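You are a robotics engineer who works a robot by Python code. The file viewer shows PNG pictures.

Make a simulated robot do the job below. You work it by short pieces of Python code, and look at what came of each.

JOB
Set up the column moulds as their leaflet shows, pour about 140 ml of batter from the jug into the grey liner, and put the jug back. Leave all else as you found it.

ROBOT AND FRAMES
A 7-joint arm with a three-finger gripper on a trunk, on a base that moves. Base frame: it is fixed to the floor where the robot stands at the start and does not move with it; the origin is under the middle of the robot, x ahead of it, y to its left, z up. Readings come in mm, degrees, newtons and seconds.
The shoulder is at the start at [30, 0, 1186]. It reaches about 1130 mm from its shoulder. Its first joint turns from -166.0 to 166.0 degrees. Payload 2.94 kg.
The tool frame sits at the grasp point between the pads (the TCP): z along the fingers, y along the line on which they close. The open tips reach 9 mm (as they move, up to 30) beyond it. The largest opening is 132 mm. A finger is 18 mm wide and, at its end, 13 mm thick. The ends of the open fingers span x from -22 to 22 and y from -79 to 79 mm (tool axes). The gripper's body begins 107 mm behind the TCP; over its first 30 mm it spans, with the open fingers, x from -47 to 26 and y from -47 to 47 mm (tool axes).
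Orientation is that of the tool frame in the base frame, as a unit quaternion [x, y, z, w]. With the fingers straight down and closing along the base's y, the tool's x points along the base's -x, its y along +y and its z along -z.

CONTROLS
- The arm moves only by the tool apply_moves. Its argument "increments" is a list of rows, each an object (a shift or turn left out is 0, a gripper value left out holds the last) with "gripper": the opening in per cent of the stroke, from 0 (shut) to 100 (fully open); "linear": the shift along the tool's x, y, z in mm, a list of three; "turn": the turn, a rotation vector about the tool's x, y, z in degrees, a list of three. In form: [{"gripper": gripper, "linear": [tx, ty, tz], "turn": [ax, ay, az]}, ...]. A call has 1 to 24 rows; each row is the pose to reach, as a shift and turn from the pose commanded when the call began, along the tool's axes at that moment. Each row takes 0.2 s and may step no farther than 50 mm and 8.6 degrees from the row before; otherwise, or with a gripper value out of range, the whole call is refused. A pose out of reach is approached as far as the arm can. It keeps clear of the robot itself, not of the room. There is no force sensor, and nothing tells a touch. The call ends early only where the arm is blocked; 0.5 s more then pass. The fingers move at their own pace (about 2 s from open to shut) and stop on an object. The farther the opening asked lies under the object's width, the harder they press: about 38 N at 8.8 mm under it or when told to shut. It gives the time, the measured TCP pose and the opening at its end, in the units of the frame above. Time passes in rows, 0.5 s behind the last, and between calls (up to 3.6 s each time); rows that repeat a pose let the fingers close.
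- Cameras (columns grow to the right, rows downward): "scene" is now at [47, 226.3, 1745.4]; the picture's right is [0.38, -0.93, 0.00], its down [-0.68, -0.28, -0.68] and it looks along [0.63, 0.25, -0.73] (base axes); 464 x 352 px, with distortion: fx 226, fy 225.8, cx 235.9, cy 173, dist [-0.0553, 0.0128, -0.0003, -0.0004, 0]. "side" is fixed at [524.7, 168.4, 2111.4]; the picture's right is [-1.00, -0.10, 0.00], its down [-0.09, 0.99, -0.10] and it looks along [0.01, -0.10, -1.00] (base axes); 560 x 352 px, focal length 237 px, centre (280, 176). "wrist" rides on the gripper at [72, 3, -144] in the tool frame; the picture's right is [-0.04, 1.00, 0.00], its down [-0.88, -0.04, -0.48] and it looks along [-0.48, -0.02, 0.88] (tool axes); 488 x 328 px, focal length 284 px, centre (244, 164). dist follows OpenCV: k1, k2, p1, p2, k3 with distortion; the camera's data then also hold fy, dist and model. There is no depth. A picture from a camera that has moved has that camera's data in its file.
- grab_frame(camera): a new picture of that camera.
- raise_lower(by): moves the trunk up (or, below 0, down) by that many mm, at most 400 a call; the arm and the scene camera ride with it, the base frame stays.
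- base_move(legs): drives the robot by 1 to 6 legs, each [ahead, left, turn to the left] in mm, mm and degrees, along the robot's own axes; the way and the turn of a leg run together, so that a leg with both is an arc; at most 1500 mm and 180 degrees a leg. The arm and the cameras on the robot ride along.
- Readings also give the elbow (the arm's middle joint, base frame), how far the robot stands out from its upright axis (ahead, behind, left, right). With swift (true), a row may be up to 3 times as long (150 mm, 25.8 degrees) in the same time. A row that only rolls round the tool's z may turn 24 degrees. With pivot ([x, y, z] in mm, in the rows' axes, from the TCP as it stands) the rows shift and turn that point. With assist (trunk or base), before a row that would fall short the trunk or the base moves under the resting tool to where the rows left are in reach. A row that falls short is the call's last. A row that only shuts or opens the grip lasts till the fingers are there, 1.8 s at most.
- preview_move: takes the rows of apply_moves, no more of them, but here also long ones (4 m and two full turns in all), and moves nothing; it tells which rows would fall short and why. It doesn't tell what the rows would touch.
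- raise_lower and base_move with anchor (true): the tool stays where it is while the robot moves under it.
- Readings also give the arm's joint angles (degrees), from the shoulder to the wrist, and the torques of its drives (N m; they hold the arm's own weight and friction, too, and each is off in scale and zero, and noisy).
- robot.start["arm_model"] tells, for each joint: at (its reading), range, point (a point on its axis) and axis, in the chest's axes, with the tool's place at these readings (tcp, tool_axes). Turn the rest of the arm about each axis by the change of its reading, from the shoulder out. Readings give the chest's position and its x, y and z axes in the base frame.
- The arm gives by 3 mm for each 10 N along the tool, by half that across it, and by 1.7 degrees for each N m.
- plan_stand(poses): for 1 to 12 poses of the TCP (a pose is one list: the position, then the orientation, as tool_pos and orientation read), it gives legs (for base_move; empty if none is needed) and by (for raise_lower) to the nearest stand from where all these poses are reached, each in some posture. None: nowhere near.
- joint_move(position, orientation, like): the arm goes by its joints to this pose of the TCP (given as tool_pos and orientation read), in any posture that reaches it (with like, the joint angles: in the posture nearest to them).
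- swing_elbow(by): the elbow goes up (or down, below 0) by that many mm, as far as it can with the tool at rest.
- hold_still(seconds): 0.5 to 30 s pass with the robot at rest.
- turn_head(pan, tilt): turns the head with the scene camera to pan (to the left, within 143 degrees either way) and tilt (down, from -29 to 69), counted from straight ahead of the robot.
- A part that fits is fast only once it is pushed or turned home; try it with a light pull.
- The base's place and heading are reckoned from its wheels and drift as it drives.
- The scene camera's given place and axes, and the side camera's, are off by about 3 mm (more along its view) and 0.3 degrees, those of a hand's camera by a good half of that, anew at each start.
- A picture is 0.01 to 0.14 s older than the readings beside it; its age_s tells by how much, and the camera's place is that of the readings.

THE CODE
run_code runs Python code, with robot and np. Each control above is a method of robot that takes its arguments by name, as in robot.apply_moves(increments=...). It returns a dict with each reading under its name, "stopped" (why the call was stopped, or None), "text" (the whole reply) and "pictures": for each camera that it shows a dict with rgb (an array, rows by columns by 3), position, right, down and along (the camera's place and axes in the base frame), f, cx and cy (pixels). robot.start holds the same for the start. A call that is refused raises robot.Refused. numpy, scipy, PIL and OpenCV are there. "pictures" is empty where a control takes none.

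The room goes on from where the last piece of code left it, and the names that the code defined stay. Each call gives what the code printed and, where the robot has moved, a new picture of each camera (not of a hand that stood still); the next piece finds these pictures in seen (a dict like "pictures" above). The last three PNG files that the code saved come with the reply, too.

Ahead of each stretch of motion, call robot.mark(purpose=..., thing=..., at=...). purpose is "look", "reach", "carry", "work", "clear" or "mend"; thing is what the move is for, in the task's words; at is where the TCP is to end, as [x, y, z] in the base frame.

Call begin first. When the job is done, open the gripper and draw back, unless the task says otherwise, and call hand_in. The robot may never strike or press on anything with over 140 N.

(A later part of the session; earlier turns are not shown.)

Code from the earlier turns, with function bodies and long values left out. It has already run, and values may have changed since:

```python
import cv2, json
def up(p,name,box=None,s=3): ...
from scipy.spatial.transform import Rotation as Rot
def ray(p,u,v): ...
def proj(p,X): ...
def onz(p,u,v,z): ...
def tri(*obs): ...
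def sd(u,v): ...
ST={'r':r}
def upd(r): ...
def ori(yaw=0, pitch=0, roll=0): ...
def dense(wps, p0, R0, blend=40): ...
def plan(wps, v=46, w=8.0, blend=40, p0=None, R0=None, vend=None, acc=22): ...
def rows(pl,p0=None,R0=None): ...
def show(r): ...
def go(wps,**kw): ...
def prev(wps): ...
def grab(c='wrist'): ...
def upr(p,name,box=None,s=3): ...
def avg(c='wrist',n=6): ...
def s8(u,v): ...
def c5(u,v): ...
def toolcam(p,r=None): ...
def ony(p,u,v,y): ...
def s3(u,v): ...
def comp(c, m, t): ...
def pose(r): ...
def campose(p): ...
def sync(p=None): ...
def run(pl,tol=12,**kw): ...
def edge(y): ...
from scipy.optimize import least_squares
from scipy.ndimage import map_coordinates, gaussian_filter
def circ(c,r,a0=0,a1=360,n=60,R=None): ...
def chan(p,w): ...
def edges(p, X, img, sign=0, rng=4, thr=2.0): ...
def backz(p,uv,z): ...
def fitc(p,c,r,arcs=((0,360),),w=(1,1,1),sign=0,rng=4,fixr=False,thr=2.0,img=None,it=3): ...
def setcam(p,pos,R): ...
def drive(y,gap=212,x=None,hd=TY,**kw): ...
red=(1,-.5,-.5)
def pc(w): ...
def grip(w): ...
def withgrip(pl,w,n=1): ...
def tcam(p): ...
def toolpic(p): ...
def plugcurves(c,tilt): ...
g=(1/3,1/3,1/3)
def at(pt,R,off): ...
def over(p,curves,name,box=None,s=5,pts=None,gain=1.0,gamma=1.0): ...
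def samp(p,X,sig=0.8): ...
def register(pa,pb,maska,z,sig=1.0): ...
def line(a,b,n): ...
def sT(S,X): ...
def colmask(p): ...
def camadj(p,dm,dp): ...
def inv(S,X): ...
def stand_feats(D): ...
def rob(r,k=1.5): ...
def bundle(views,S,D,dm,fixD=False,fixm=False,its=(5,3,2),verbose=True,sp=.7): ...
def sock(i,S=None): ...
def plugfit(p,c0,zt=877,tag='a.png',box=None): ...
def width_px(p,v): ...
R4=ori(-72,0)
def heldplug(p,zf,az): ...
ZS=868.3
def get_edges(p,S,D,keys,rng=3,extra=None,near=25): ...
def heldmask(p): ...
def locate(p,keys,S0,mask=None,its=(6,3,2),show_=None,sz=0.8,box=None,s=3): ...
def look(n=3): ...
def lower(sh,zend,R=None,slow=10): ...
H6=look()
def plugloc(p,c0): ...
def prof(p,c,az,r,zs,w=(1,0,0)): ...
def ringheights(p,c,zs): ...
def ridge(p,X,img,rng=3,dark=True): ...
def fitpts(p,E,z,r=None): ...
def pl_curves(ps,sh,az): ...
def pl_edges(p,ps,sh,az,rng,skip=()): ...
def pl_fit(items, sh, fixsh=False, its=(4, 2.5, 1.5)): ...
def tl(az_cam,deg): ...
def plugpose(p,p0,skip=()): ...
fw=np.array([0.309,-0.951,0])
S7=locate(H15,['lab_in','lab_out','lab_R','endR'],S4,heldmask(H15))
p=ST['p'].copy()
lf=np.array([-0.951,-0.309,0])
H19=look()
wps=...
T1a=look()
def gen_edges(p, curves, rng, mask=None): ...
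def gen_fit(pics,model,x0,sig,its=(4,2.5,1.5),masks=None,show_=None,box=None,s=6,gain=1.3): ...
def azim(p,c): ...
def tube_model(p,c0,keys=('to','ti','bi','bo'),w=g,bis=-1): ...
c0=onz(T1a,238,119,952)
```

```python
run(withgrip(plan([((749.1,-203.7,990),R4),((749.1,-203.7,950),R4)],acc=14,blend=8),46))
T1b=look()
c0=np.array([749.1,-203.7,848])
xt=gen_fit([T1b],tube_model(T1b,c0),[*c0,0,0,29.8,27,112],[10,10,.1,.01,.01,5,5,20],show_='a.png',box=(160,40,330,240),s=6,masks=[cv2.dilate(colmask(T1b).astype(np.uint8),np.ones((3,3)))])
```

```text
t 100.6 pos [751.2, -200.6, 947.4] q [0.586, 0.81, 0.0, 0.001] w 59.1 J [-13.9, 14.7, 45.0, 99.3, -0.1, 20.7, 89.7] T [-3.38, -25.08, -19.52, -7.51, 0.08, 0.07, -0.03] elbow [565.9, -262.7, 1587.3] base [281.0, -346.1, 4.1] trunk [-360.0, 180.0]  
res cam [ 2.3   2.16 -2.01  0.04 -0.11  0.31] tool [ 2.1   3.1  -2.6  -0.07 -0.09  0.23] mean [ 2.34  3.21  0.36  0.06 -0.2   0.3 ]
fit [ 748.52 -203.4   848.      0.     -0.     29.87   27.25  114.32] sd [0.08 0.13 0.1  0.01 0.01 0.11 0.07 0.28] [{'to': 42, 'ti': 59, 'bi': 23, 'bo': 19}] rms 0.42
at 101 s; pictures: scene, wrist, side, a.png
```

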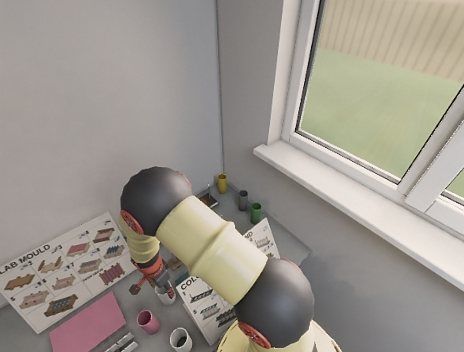

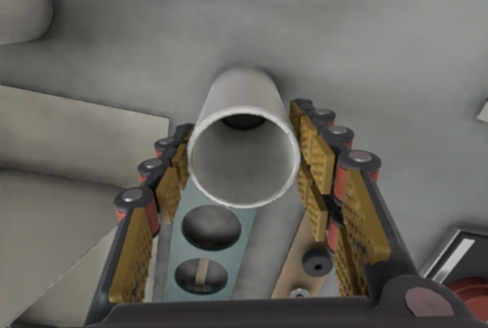

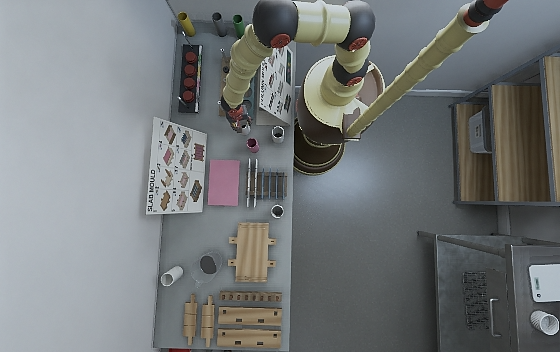

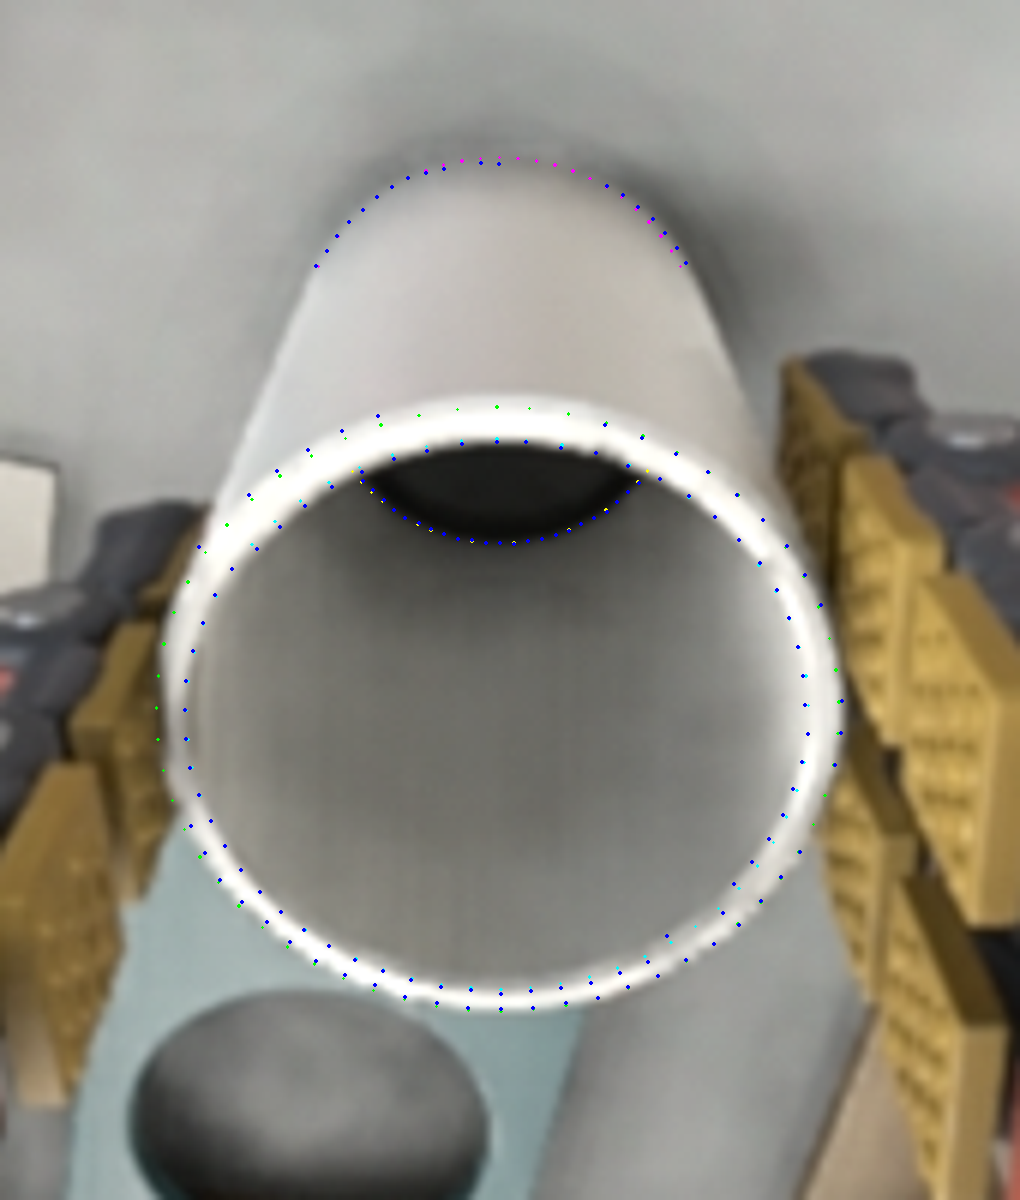

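```python
k4=sock(4,S7)+[0.4,-1.2,0]
robot.mark(purpose="carry", thing="white tube 1 onto plug 4", at=[k4[0],k4[1],980])
go([((752,-205,1060),R4),((860,-330,1090),R4),((1040,-545,1075),R4),((k4[0],k4[1],1045),R4),((k4[0],k4[1],1003),R4)],blend=30,acc=16)
T1c=look(); over(T1c,[],'a.png',(130,0,370,240),5,gain=1.2)
```

```text
t 105.0 pos [1082.8, -574.1, 1002.0] q [0.586, 0.81, 0.001, 0.0] w 59.1 J [20.6, 57.7, 16.0, 45.0, 0.2, 60.9, 55.0] T [-2.64, -42.18, -27.06, -14.17, 0.17, 0.19, -0.03] elbow [706.7, -462.3, 1442.7] base [281.0, -346.1, 4.1] trunk [-360.0, 180.0]  
res cam [ 4.95  4.02 -1.19  0.18 -0.06  0.23] tool [ 4.68  2.14 -1.    0.09 -0.07  0.23] mean [ 2.49  3.01 -0.42  0.08 -0.22  0.3 ]
at 105 s; pictures: scene, wrist, side, a.png
```

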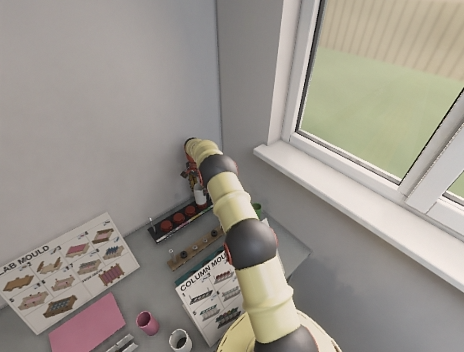

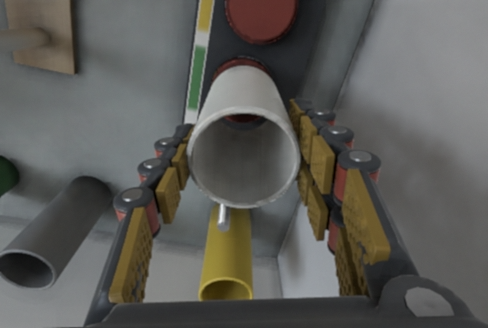

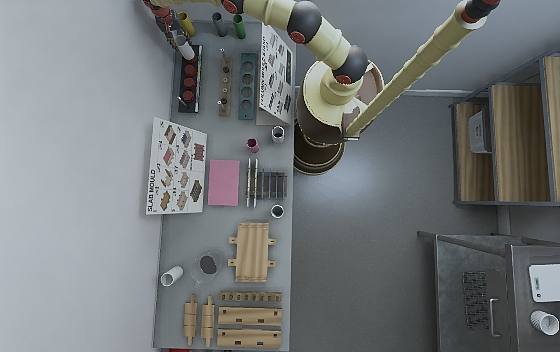

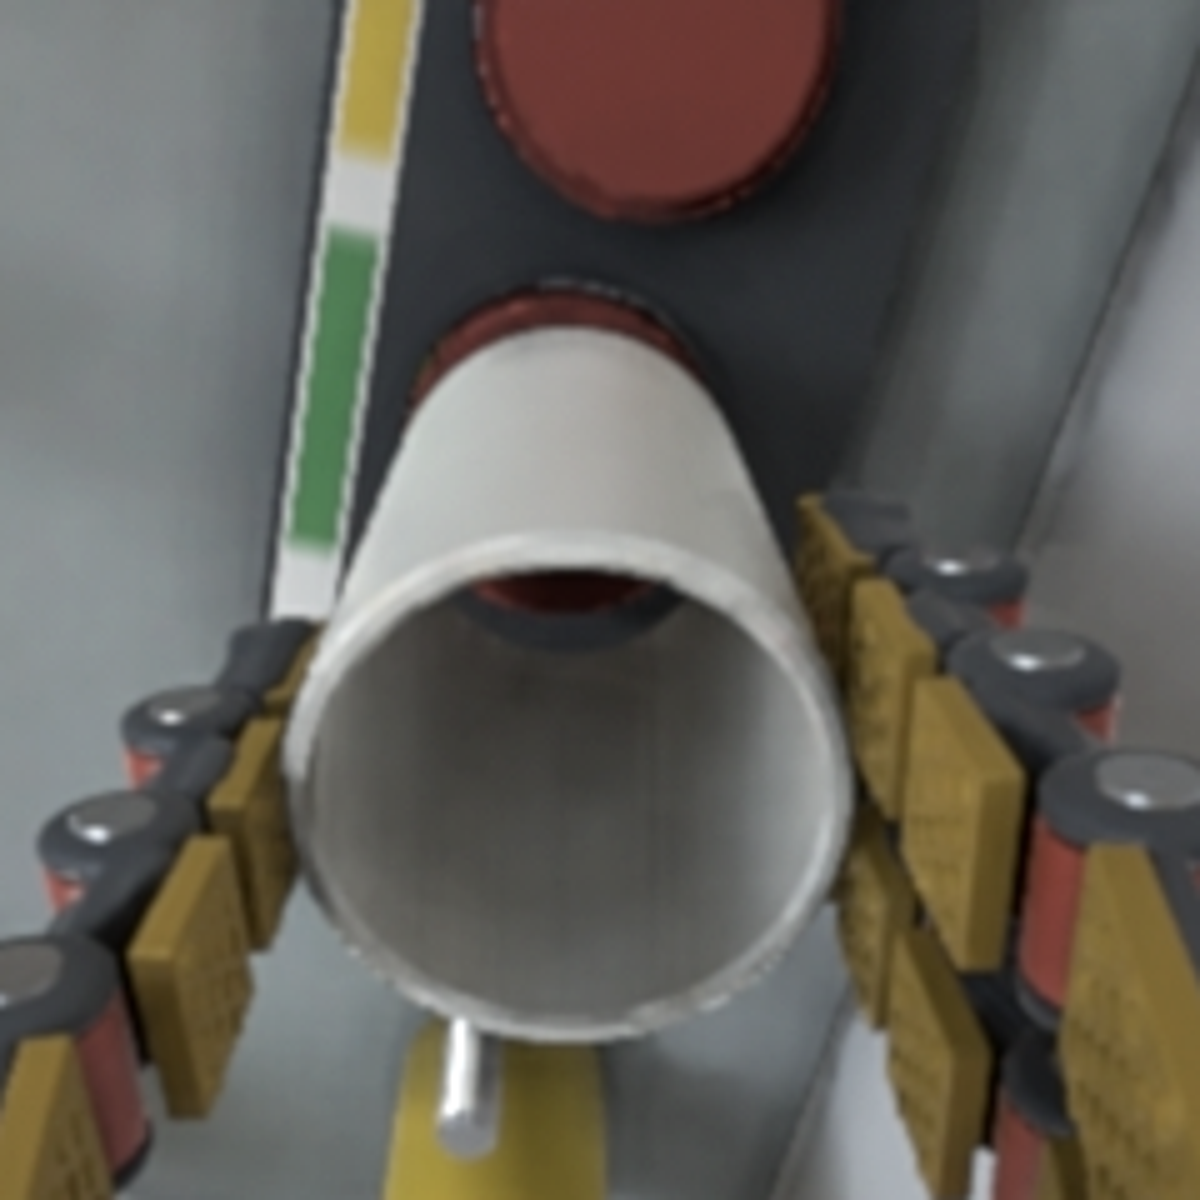

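```python
def padmask(p):
    a=p['rgb'].astype(float); mk=(a[...,1]-a[...,2]>0.22*a[...,1]+4)&(a[...,0]>=a[...,1]); return cv2.dilate(mk.astype(np.uint8),np.ones((3,3)))
TS=[29.85,27.1,113]
def held_tube(p,zb=-100,show_=None):
    c0=p['tp']+[0,0,zb]
    x=gen_fit([p],tube_model(p,c0),[*c0,0,0,*TS],[5,5,3,3,3,.05,.05,.3],masks=[padmask(p)],show_=show_,box=(170,40,320,220),gain=1.2); print('  rel',x[:3]-p['tp']); return x
def plug_under(p,c0,show_=None,far=45):
    az=azim(p,c0); zt=ZS-p['res'][2]
    def m(x,i): return {'f':(circ([x[0],x[1],zt-5.5],29.9,az-55,az+55,25),red,+1,2),'t':(circ([x[0],x[1],zt+22],25.75,az+180-far,az+180+far,20),red,+1,2)}
    a=gen_fit([p],lambda x,i:{'f':m(x,i)['f']},c0[:2],[5,5],its=(5,3,1.5)); b=gen_fit([p],lambda x,i:{'t':m(x,i)['t']},c0[:2],[5,5],its=(5,3,1.5))
    return gen_fit([p],m,c0[:2],[5,5],its=(5,3,1.5),show_=show_,box=(190,35,300,145),s=9,gain=1.6)
xt=held_tube(T1c,show_='a.png'); pu=plug_under(T1c,k4+[-1,0,0],show_='b.png')
print('shift',pu-xt[:2])
```

```text
fit [1077.56 -574.97  903.29    0.18   -0.16   29.89   27.08  112.83] sd [0.2  0.17 0.43 0.09 0.11 0.05 0.05 0.29] [{'to': 34, 'ti': 44, 'bi': 22, 'bo': 25}] rms 0.37
  rel [ -0.56   1.27 -99.71]
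fit [1075.65 -575.32] sd [0.35 0.23] [{'f': 24}] rms 0.32
fit [1076.52 -574.52] sd [0.55 0.31] [{'t': 19}] rms 0.59
fit [1076.13 -574.93] sd [0.28 0.18] [{'f': 25, 't': 18}] rms 0.62
shift [-1.43  0.04]
at 105 s; pictures: a.png, b.png
```

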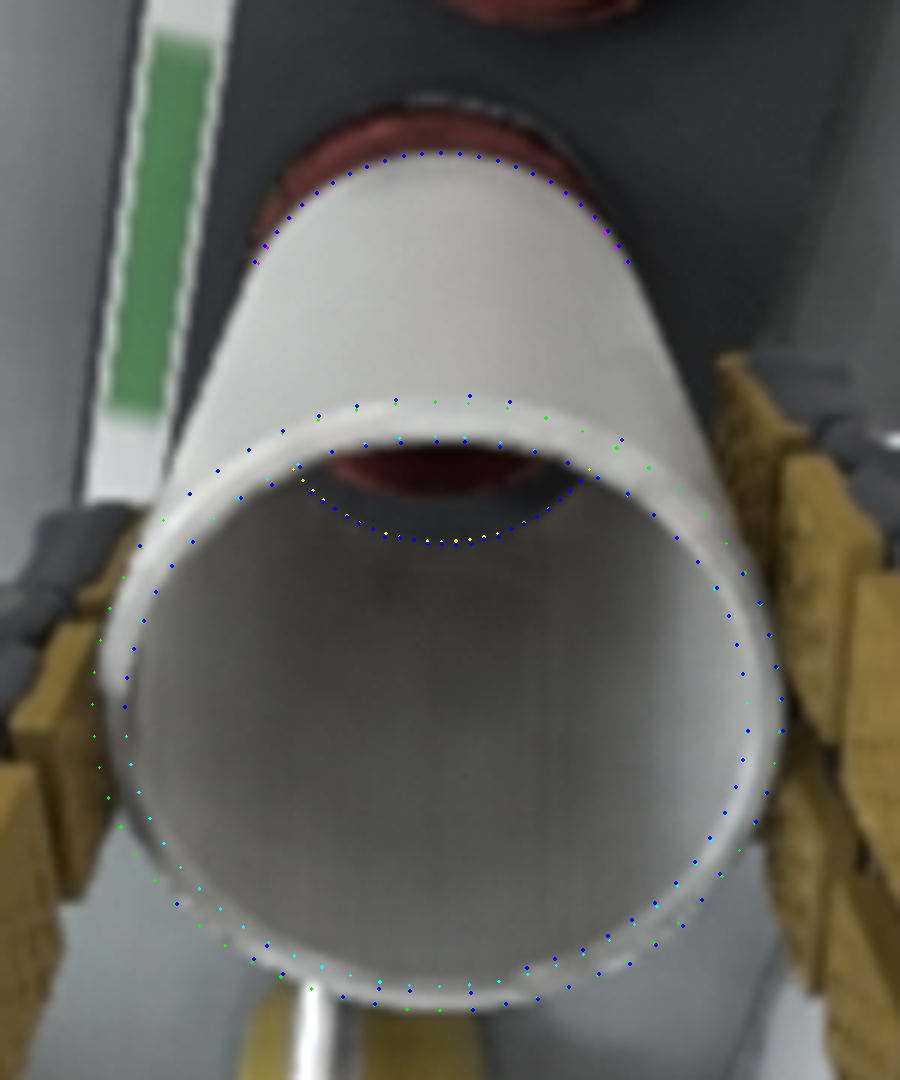

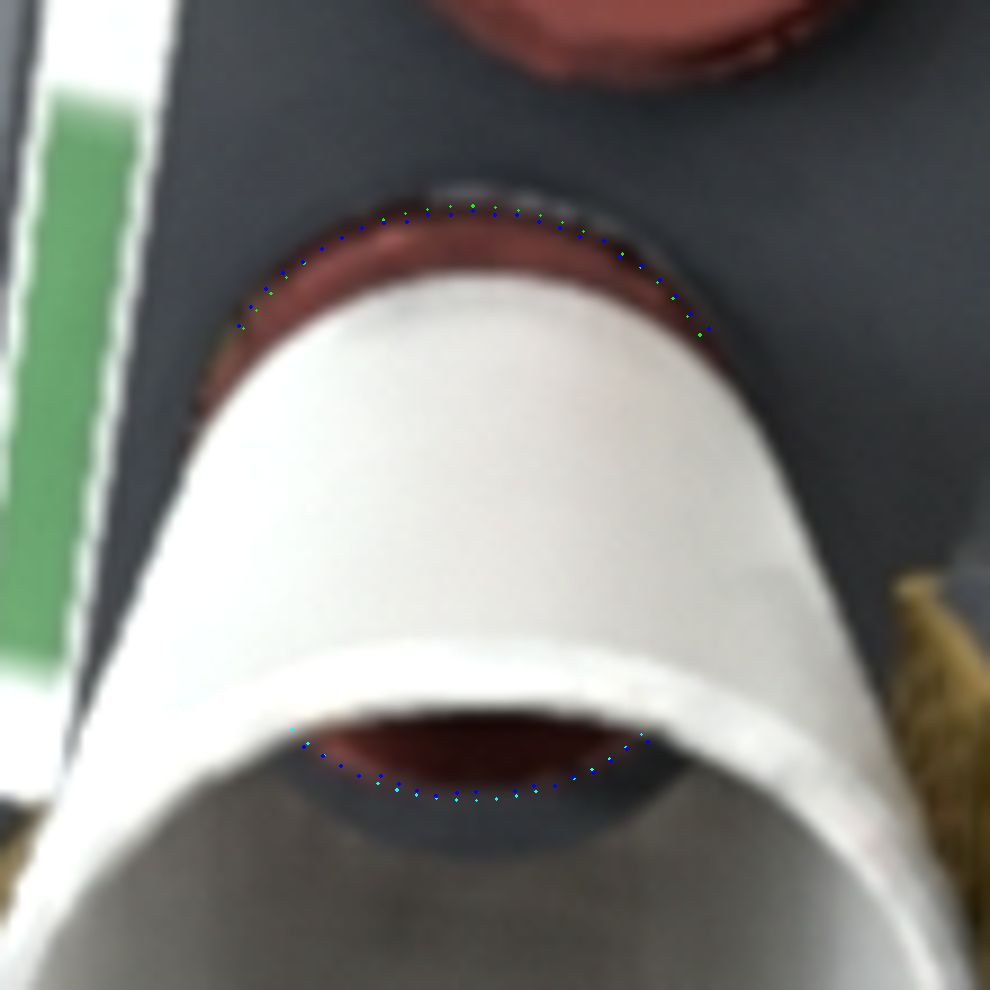

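```python
run(lower((-1.6,0),977.0))
T1d=look(); print('true z',T1d['tp'][2]+T1d['res'][2]); over(T1d,[],'a.png',(160,0,340,220),6,gain=1.3)
xt=held_tube(T1d)
```

```text
t 106.3 pos [1081.1, -571.1, 977.9] q [0.586, 0.81, 0.003, 0.001] w 59.1 J [20.6, 58.7, 16.9, 45.1, 0.3, 58.7, 54.9] T [-1.4, -40.53, -24.18, -12.28, -0.19, 0.35, 0.04] elbow [712.3, -466.7, 1428.0] base [281.0, -346.1, 4.1] trunk [-360.0, 180.0]  
res cam [ 3.56  3.17  1.9   0.14 -0.21  0.35] tool [ 4.58  5.14  0.9   0.21 -0.29  0.23] mean [ 2.59  3.06 -0.16  0.09 -0.23  0.28]
true z 978.4018742247639
fit [1075.82 -574.96  876.8     0.22   -0.07   29.88   27.07  112.96] sd [0.24 0.19 0.44 0.1  0.13 0.05 0.05 0.3 ] [{'to': 39, 'ti': 45, 'bi': 1, 'bo': 25}] rms 0.39
  rel [  -0.7     1.28 -100.2 ]
at 106 s; pictures: scene, wrist, side, a.png
```

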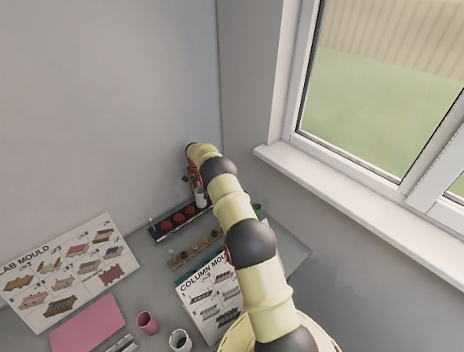

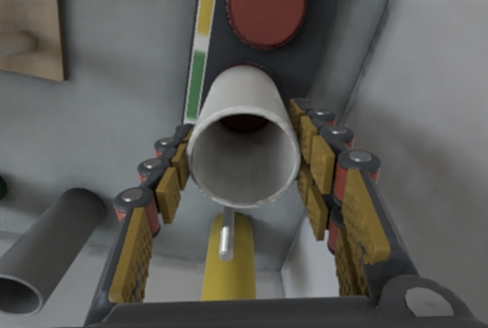

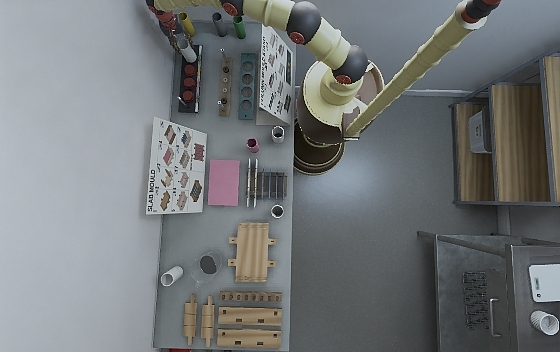

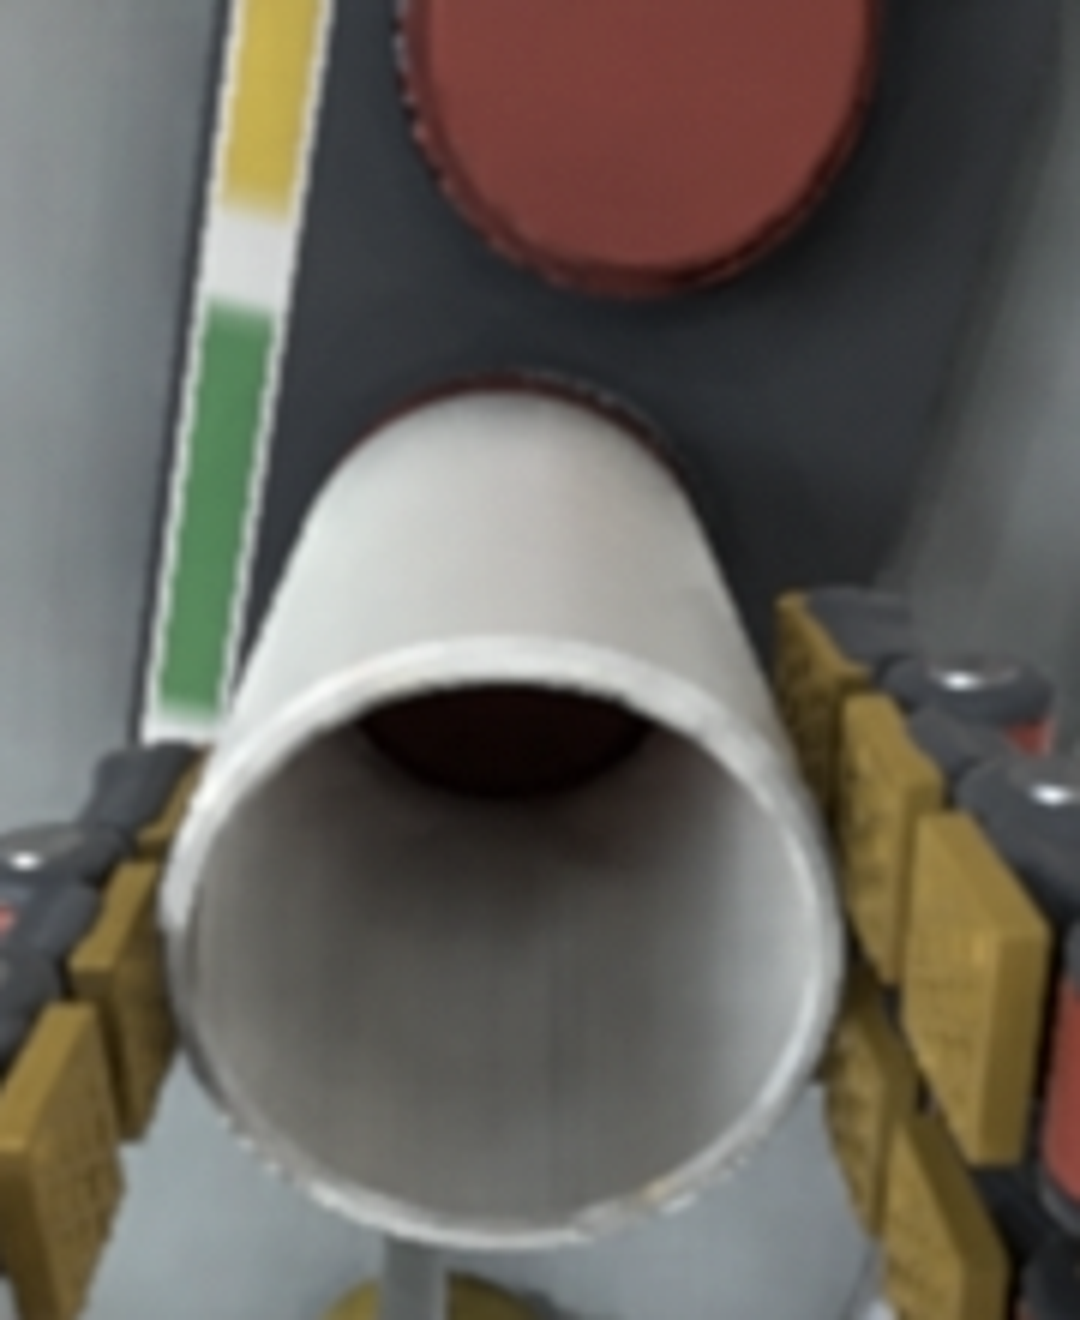

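```python
robot.mark(purpose="work", thing="press white tube 1 home", at=list(ST['p']-[0,0,1]))
p=ST['p'].copy(); run([(p-[0,0,2.5],R4,None),(p-[0,0,5],R4,None)])
T1e=look(); print('true z',T1e['tp'][2]+T1e['res'][2])
mk=np.zeros((328,488),np.uint8); mk[2:90,175:212]=1; mk[2:55,212:320]=1
print(register(T1d,T1e,mk>0,870)); xt=held_tube(T1e)
over(T1e,[],'a.png',(160,0,340,220),6,gain=1.3)
```

```text
t 106.9 pos [1081.7, -572.7, 978.4] q [0.586, 0.81, 0.001, 0.0] w 59.1 J [20.6, 59.6, 16.3, 44.3, 0.2, 59.4, 55.0] T [-1.88, -34.45, -20.29, -10.31, -0.25, 0.08, -0.13] elbow [711.8, -465.0, 1422.6] base [281.0, -346.0, 4.1] trunk [-360.0, 180.0]  
res cam [3.91 4.15 5.57 0.18 0.03 0.29] tool [ 5.18  3.54  6.4   0.09 -0.07  0.23] mean [ 3.39  3.2   0.73  0.1  -0.2   0.31]
true z 977.9868615257946
(array([ 0.6 ,  0.19,  4.4 ,  0.99, -0.12]), np.float64(1.5126995621960695))
fit [1075.91 -574.93  871.85    0.24   -0.11   29.89   27.06  112.97] sd [0.25 0.19 0.43 0.1  0.13 0.05 0.05 0.3 ] [{'to': 40, 'ti': 46, 'bo': 25}] rms 0.35
  rel [  -0.61    1.31 -100.15]
at 107 s; pictures: scene, wrist, side, a.png
```

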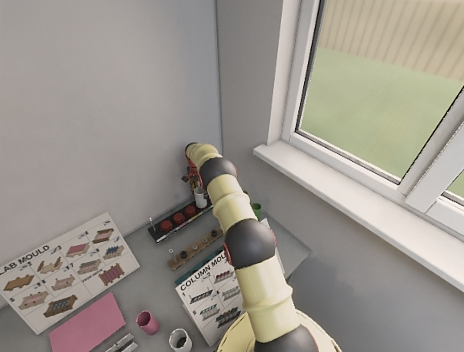

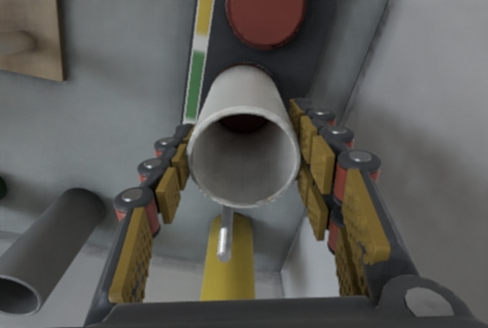

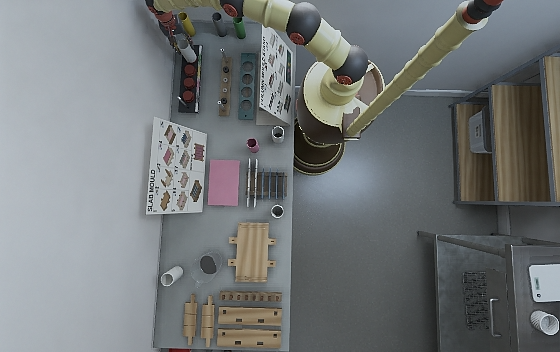

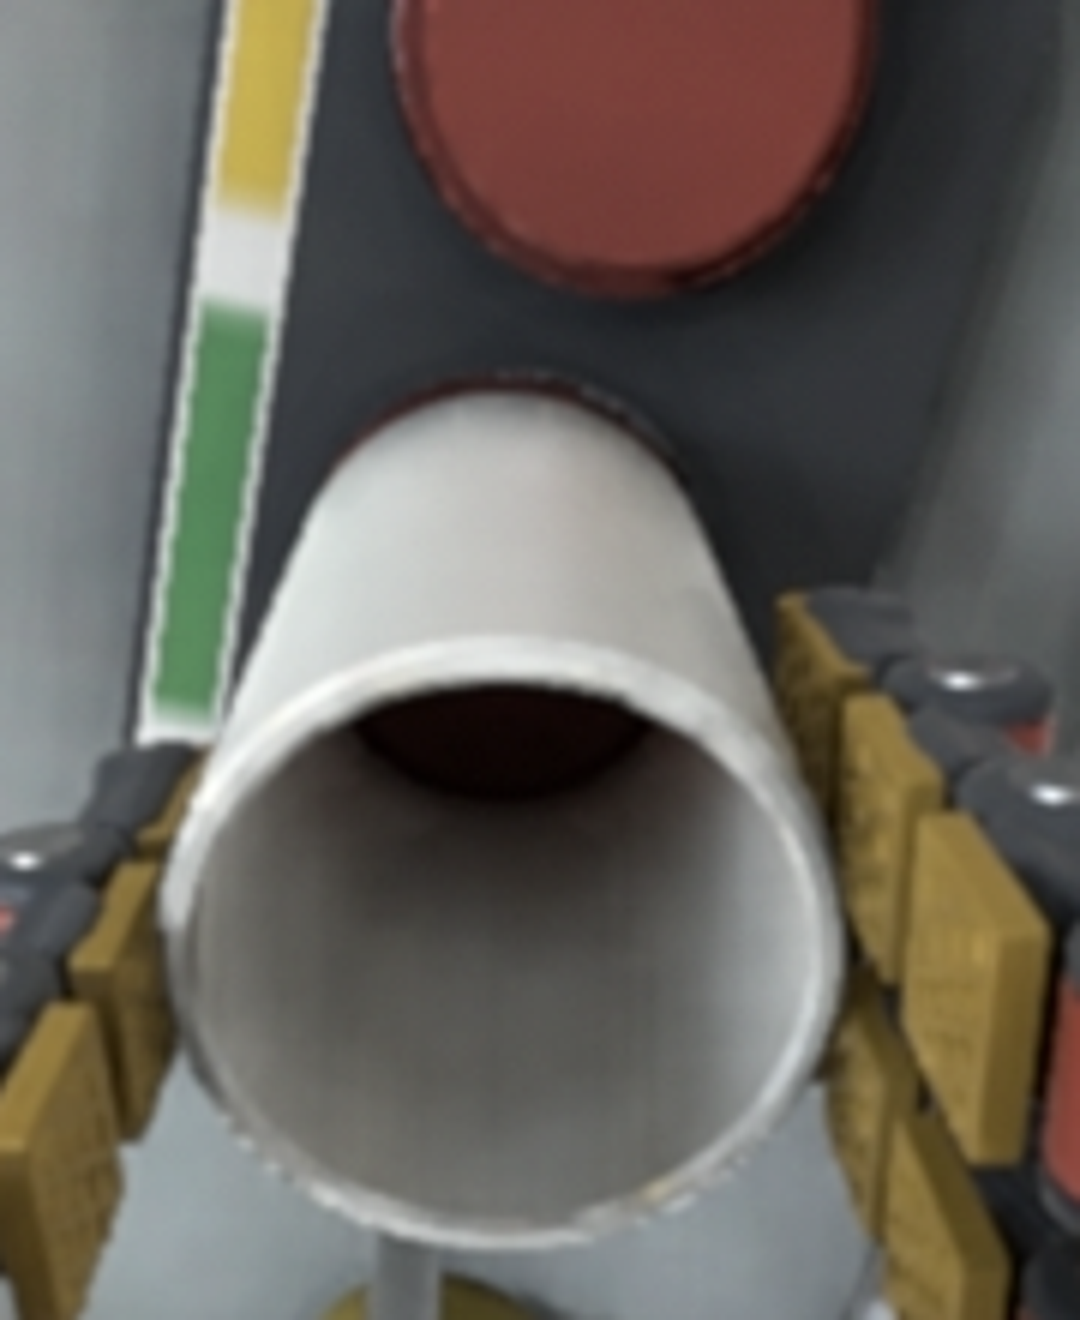

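```python
robot.mark(purpose="clear", thing="white tube 1", at=[1076,-576,1045])
p=ST['p'].copy(); p2=p+[0,0,6]
run([(p2,R4,None),(p2,R4,pc(80))])
robot.mark(purpose="reach", thing="white tube 2", at=[565,-178,950])
wps=[((p[0],p[1],1060),R4,pc(84)),((960,-400,1070),R4,pc(84)),((760,-140,1060),R4,pc(84)),((600,-130,1050),R4,pc(84)),((565,-176,1035),R4,pc(84)),((565,-178,1005),R4,pc(84))]
prev(wps+[((565,-178,948),R4)])
go(wps,blend=25)
T2a=look(); up(T2a,'a.png')
```

```text
t 108.0 pos [1079.5, -572.4, 976.7] q [0.585, 0.811, 0.0, -0.001] w 80.5 J [20.6, 58.9, 16.8, 45.0, 0.2, 59.0, 55.0] T [-3.18, -41.29, -26.11, -13.78, 0.07, 0.24, 0.02] elbow [708.7, -464.2, 1426.8] base [281.0, -346.1, 4.1] trunk [-360.0, 180.0]  
every row is in reach
t 113.2 pos [566.1, -178.4, 1001.4] q [0.586, 0.81, 0.001, 0.001] w 84.2 J [-29.0, -7.4, 48.9, 122.9, 0.0, 15.3, 104.7] T [-4.28, -14.78, -16.16, -6.38, 0.05, 0.11, -0.02] elbow [434.8, -261.5, 1658.0] base [281.0, -346.1, 4.1] trunk [-360.0, 180.0]  
res cam [ 1.13  0.42 -4.86  0.07 -0.07  0.25] tool [ 1.1  -0.4  -3.6   0.03 -0.16  0.23] mean [ 3.29  2.81  0.5   0.1  -0.19  0.29]
at 113 s; pictures: scene, wrist, side, a.png
```

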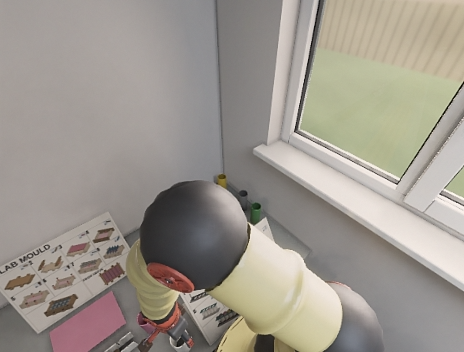

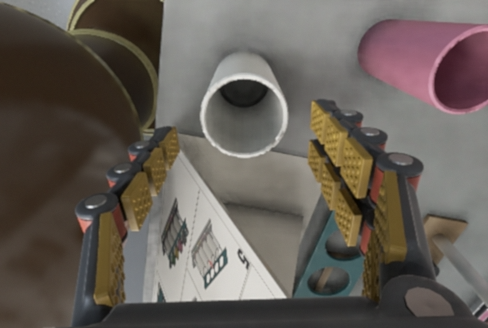

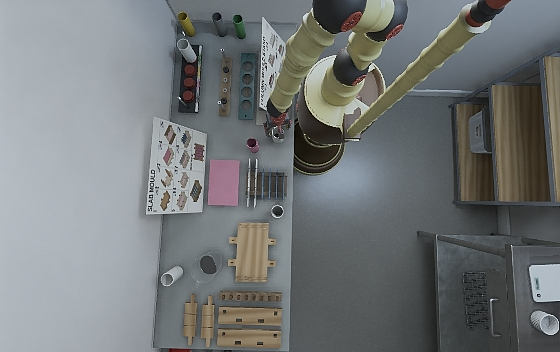

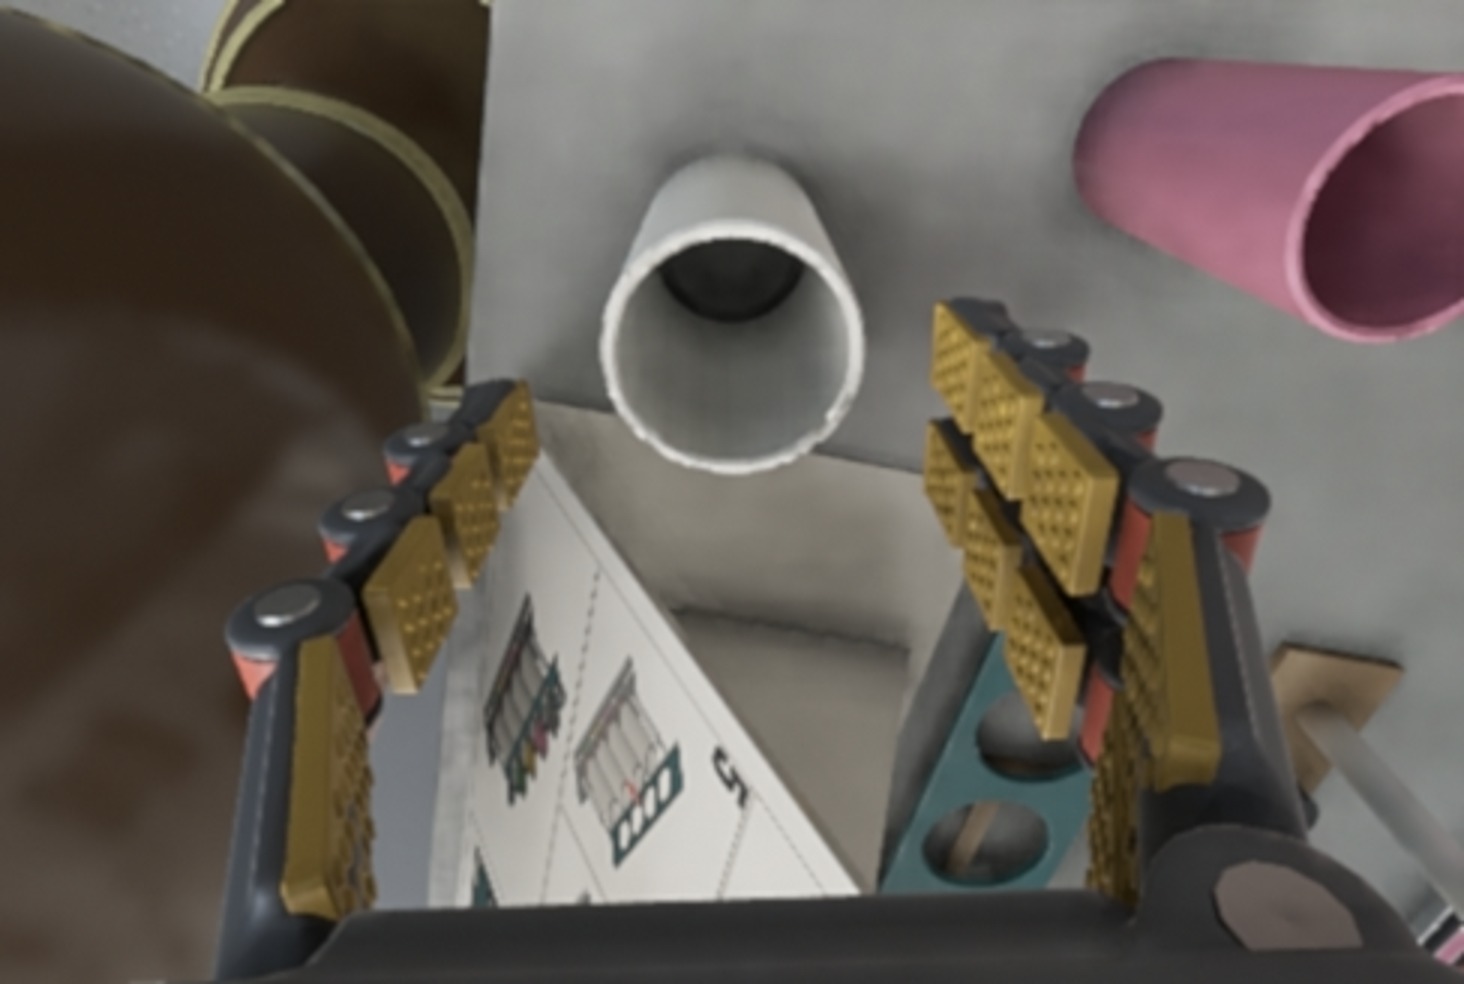

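```python
def stand_tube(p,c0,TS_=None):
    c=np.array([c0[0],c0[1],848-p['res'][2]]); return gen_fit([p],tube_model(p,c),[*c,0,0,*(TS_ or TS)],[10,10,2,.01,.01,.05,.05,.3],its=(7,4,2,1.5),masks=[padmask(p)])
xt=stand_tube(T2a,onz(T2a,244,116,965))
assert np.linalg.norm(xt[:2]-ST['p'][:2])<12
c=xt[:3]+[0.3,-0.8,0]
run(withgrip(plan([((c[0],c[1],990),R4),((c[0],c[1],c[2]+101),R4)],acc=14,blend=8),46))
assert 57<ST['r']['gripper_width']<61
k3=sock(3,S7)+[-1.0,-0.5,0]
robot.mark(purpose="carry", thing="white tube 2 onto plug 3", at=[k3[0],k3[1],979])
go([((c[0],c[1]+2,1040),R4),((610,-130,1100),R4),((760,-140,1100),R4),((900,-320,1095),R4),((1030,-470,1075),R4),((k3[0],k3[1],1045),R4),((k3[0],k3[1],1002),R4)],blend=25,acc=16)
T2c=look(); xt=held_tube(T2c,show_='a.png'); pu=plug_under(T2c,k3,show_='b.png'); print('shift',pu-xt[:2])
```

```text
fit [ 563.6  -172.57  850.67    0.      0.     29.87   27.05  113.12] sd [0.09 0.14 0.5  0.01 0.01 0.05 0.04 0.27] [{'to': 58, 'ti': 60, 'bi': 25, 'bo': 22}] rms 0.43
t 116.1 pos [565.3, -171.2, 948.0] q [0.586, 0.81, -0.001, 0.001] w 58.3 J [-30.1, -0.7, 53.9, 118.1, -0.5, 8.5, 106.2] T [-3.3, -17.53, -16.03, -5.71, 0.17, 0.04, -0.07] elbow [475.9, -235.5, 1619.5] base [281.0, -346.1, 4.1] trunk [-360.0, 180.0]  
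t 121.5 pos [1075.4, -497.8, 1000.5] q [0.585, 0.811, 0.002, 0.0] w 58.3 J [15.5, 52.4, 19.1, 51.5, 0.3, 56.5, 60.0] T [-2.95, -40.45, -26.88, -13.71, 0.13, 0.33, -0.04] elbow [702.9, -426.3, 1464.0] base [281.0, -346.1, 4.1] trunk [-360.0, 180.0]  
res cam [ 2.16  2.62 -0.96  0.16 -0.09  0.35] tool [ 2.76  3.83 -1.5   0.19 -0.13  0.39] mean [ 3.08  2.77 -0.23  0.09 -0.13  0.29]
fit [1071.78 -500.67  902.31    0.12   -0.06   29.89   27.07  112.87] sd [0.19 0.18 0.42 0.09 0.11 0.05 0.05 0.29] [{'to': 40, 'ti': 49, 'bi': 23, 'bo': 25}] rms 0.42
  rel [ -0.86   0.96 -99.69]
fit [1073.17 -501.91] sd [0.42 0.24] [{'f': 25}] rms 0.68
fit [1074.12 -501.1 ] sd [0.57 0.28] [{'t': 19}] rms 0.52
fit [1073.47 -501.6 ] sd [0.3  0.17] [{'f': 24, 't': 19}] rms 0.65
shift [ 1.69 -0.94]
at 121 s; pictures: scene, wrist, side, a.png, b.png
```

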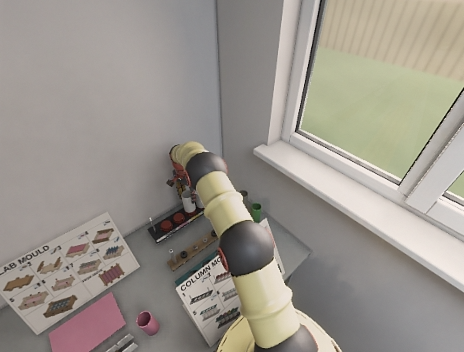

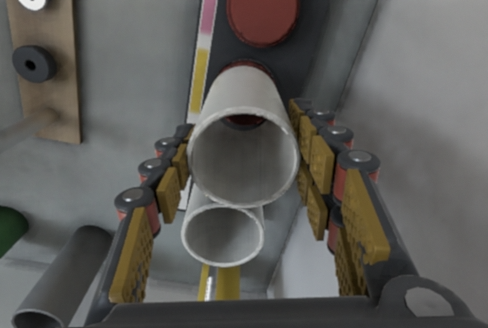

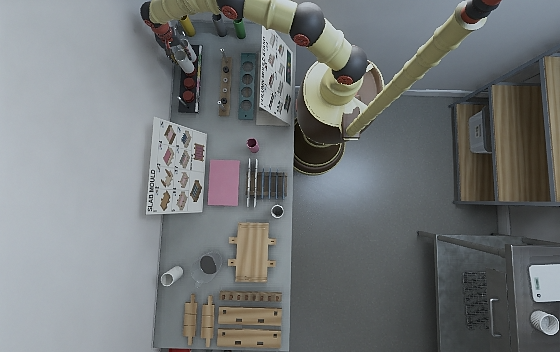

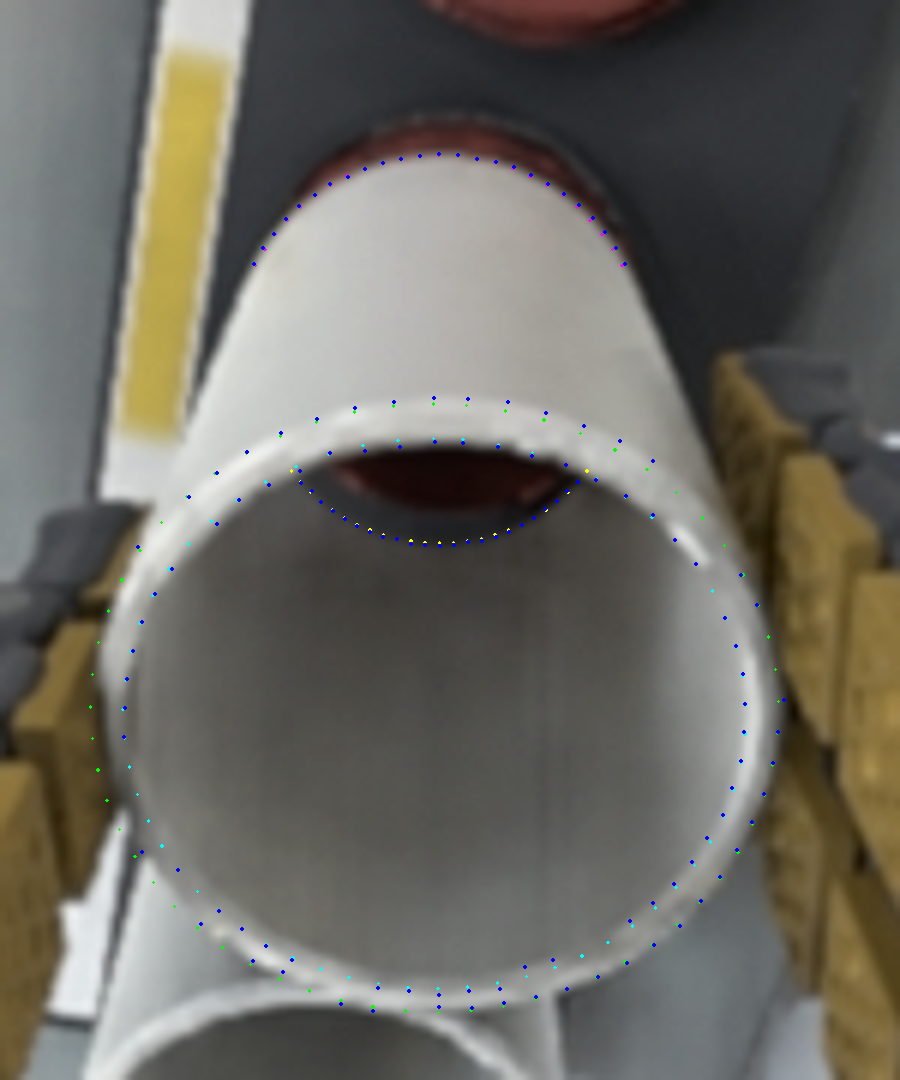

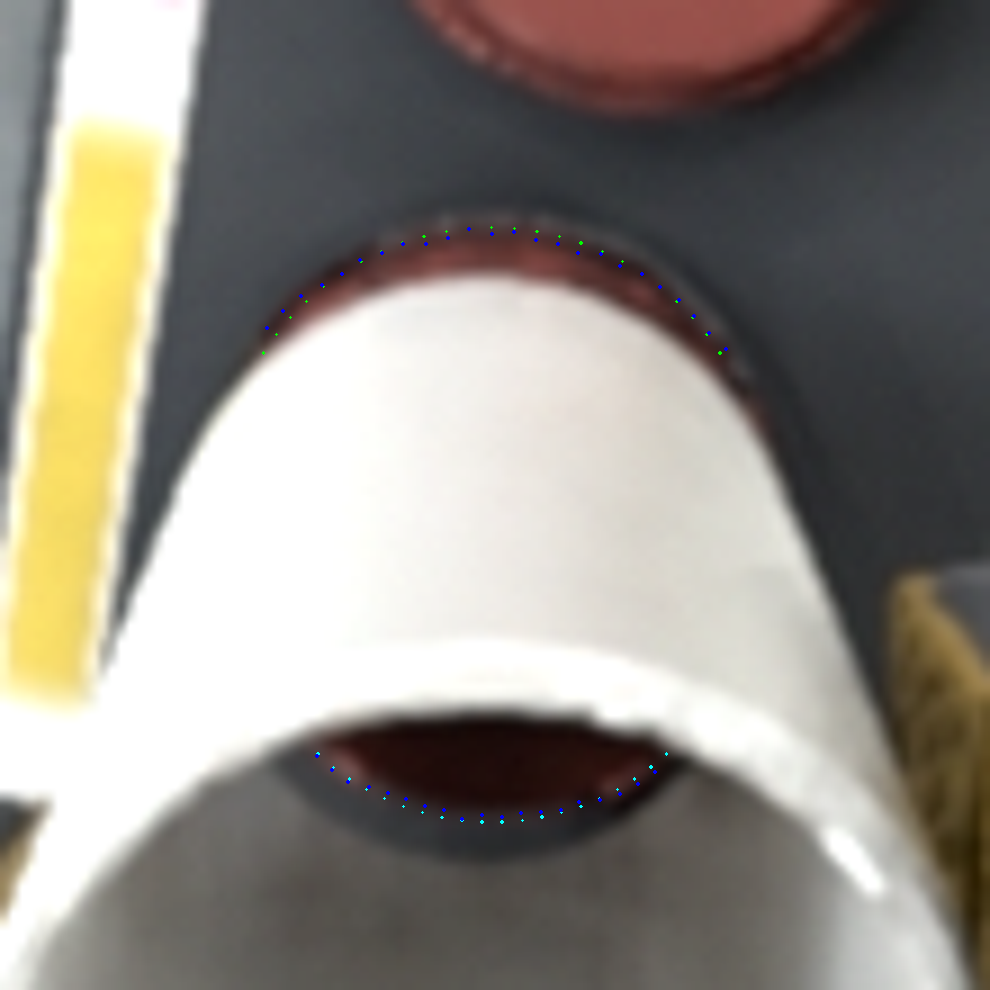

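```python
run(lower((1.2,-0.9),974.5))
T2d=look(); print('true z',T2d['tp'][2]+T2d['res'][2]); over(T2d,[],'a.png',(160,0,340,280),5,gain=1.3)
xt=held_tube(T2d)
```

```text
t 122.6 pos [1077.1, -498.8, 978.2] q [0.585, 0.811, 0.001, 0.002] w 58.3 J [15.4, 54.7, 19.1, 50.1, 0.0, 55.5, 60.2] T [-2.61, -36.8, -23.1, -11.42, 0.11, -0.19, 0.05] elbow [710.3, -423.8, 1446.5] base [281.0, -346.0, 4.1] trunk [-360.0, 180.0]  
res cam [ 2.51  3.53  4.   -0.05 -0.11  0.2 ] tool [ 3.26  3.73  3.7  -0.04 -0.25  0.39] mean [ 3.19  2.9   0.27  0.09 -0.13  0.28]
true z 978.3477637846067
fit [1072.86 -501.16  874.14    0.5     0.08   29.89   27.05  112.98] sd [0.24 0.18 0.43 0.1  0.13 0.05 0.05 0.3 ] [{'to': 43, 'ti': 45, 'bo': 25}] rms 0.46
  rel [  -0.98    1.37 -100.36]
at 123 s; pictures: scene, wrist, side, a.png
```

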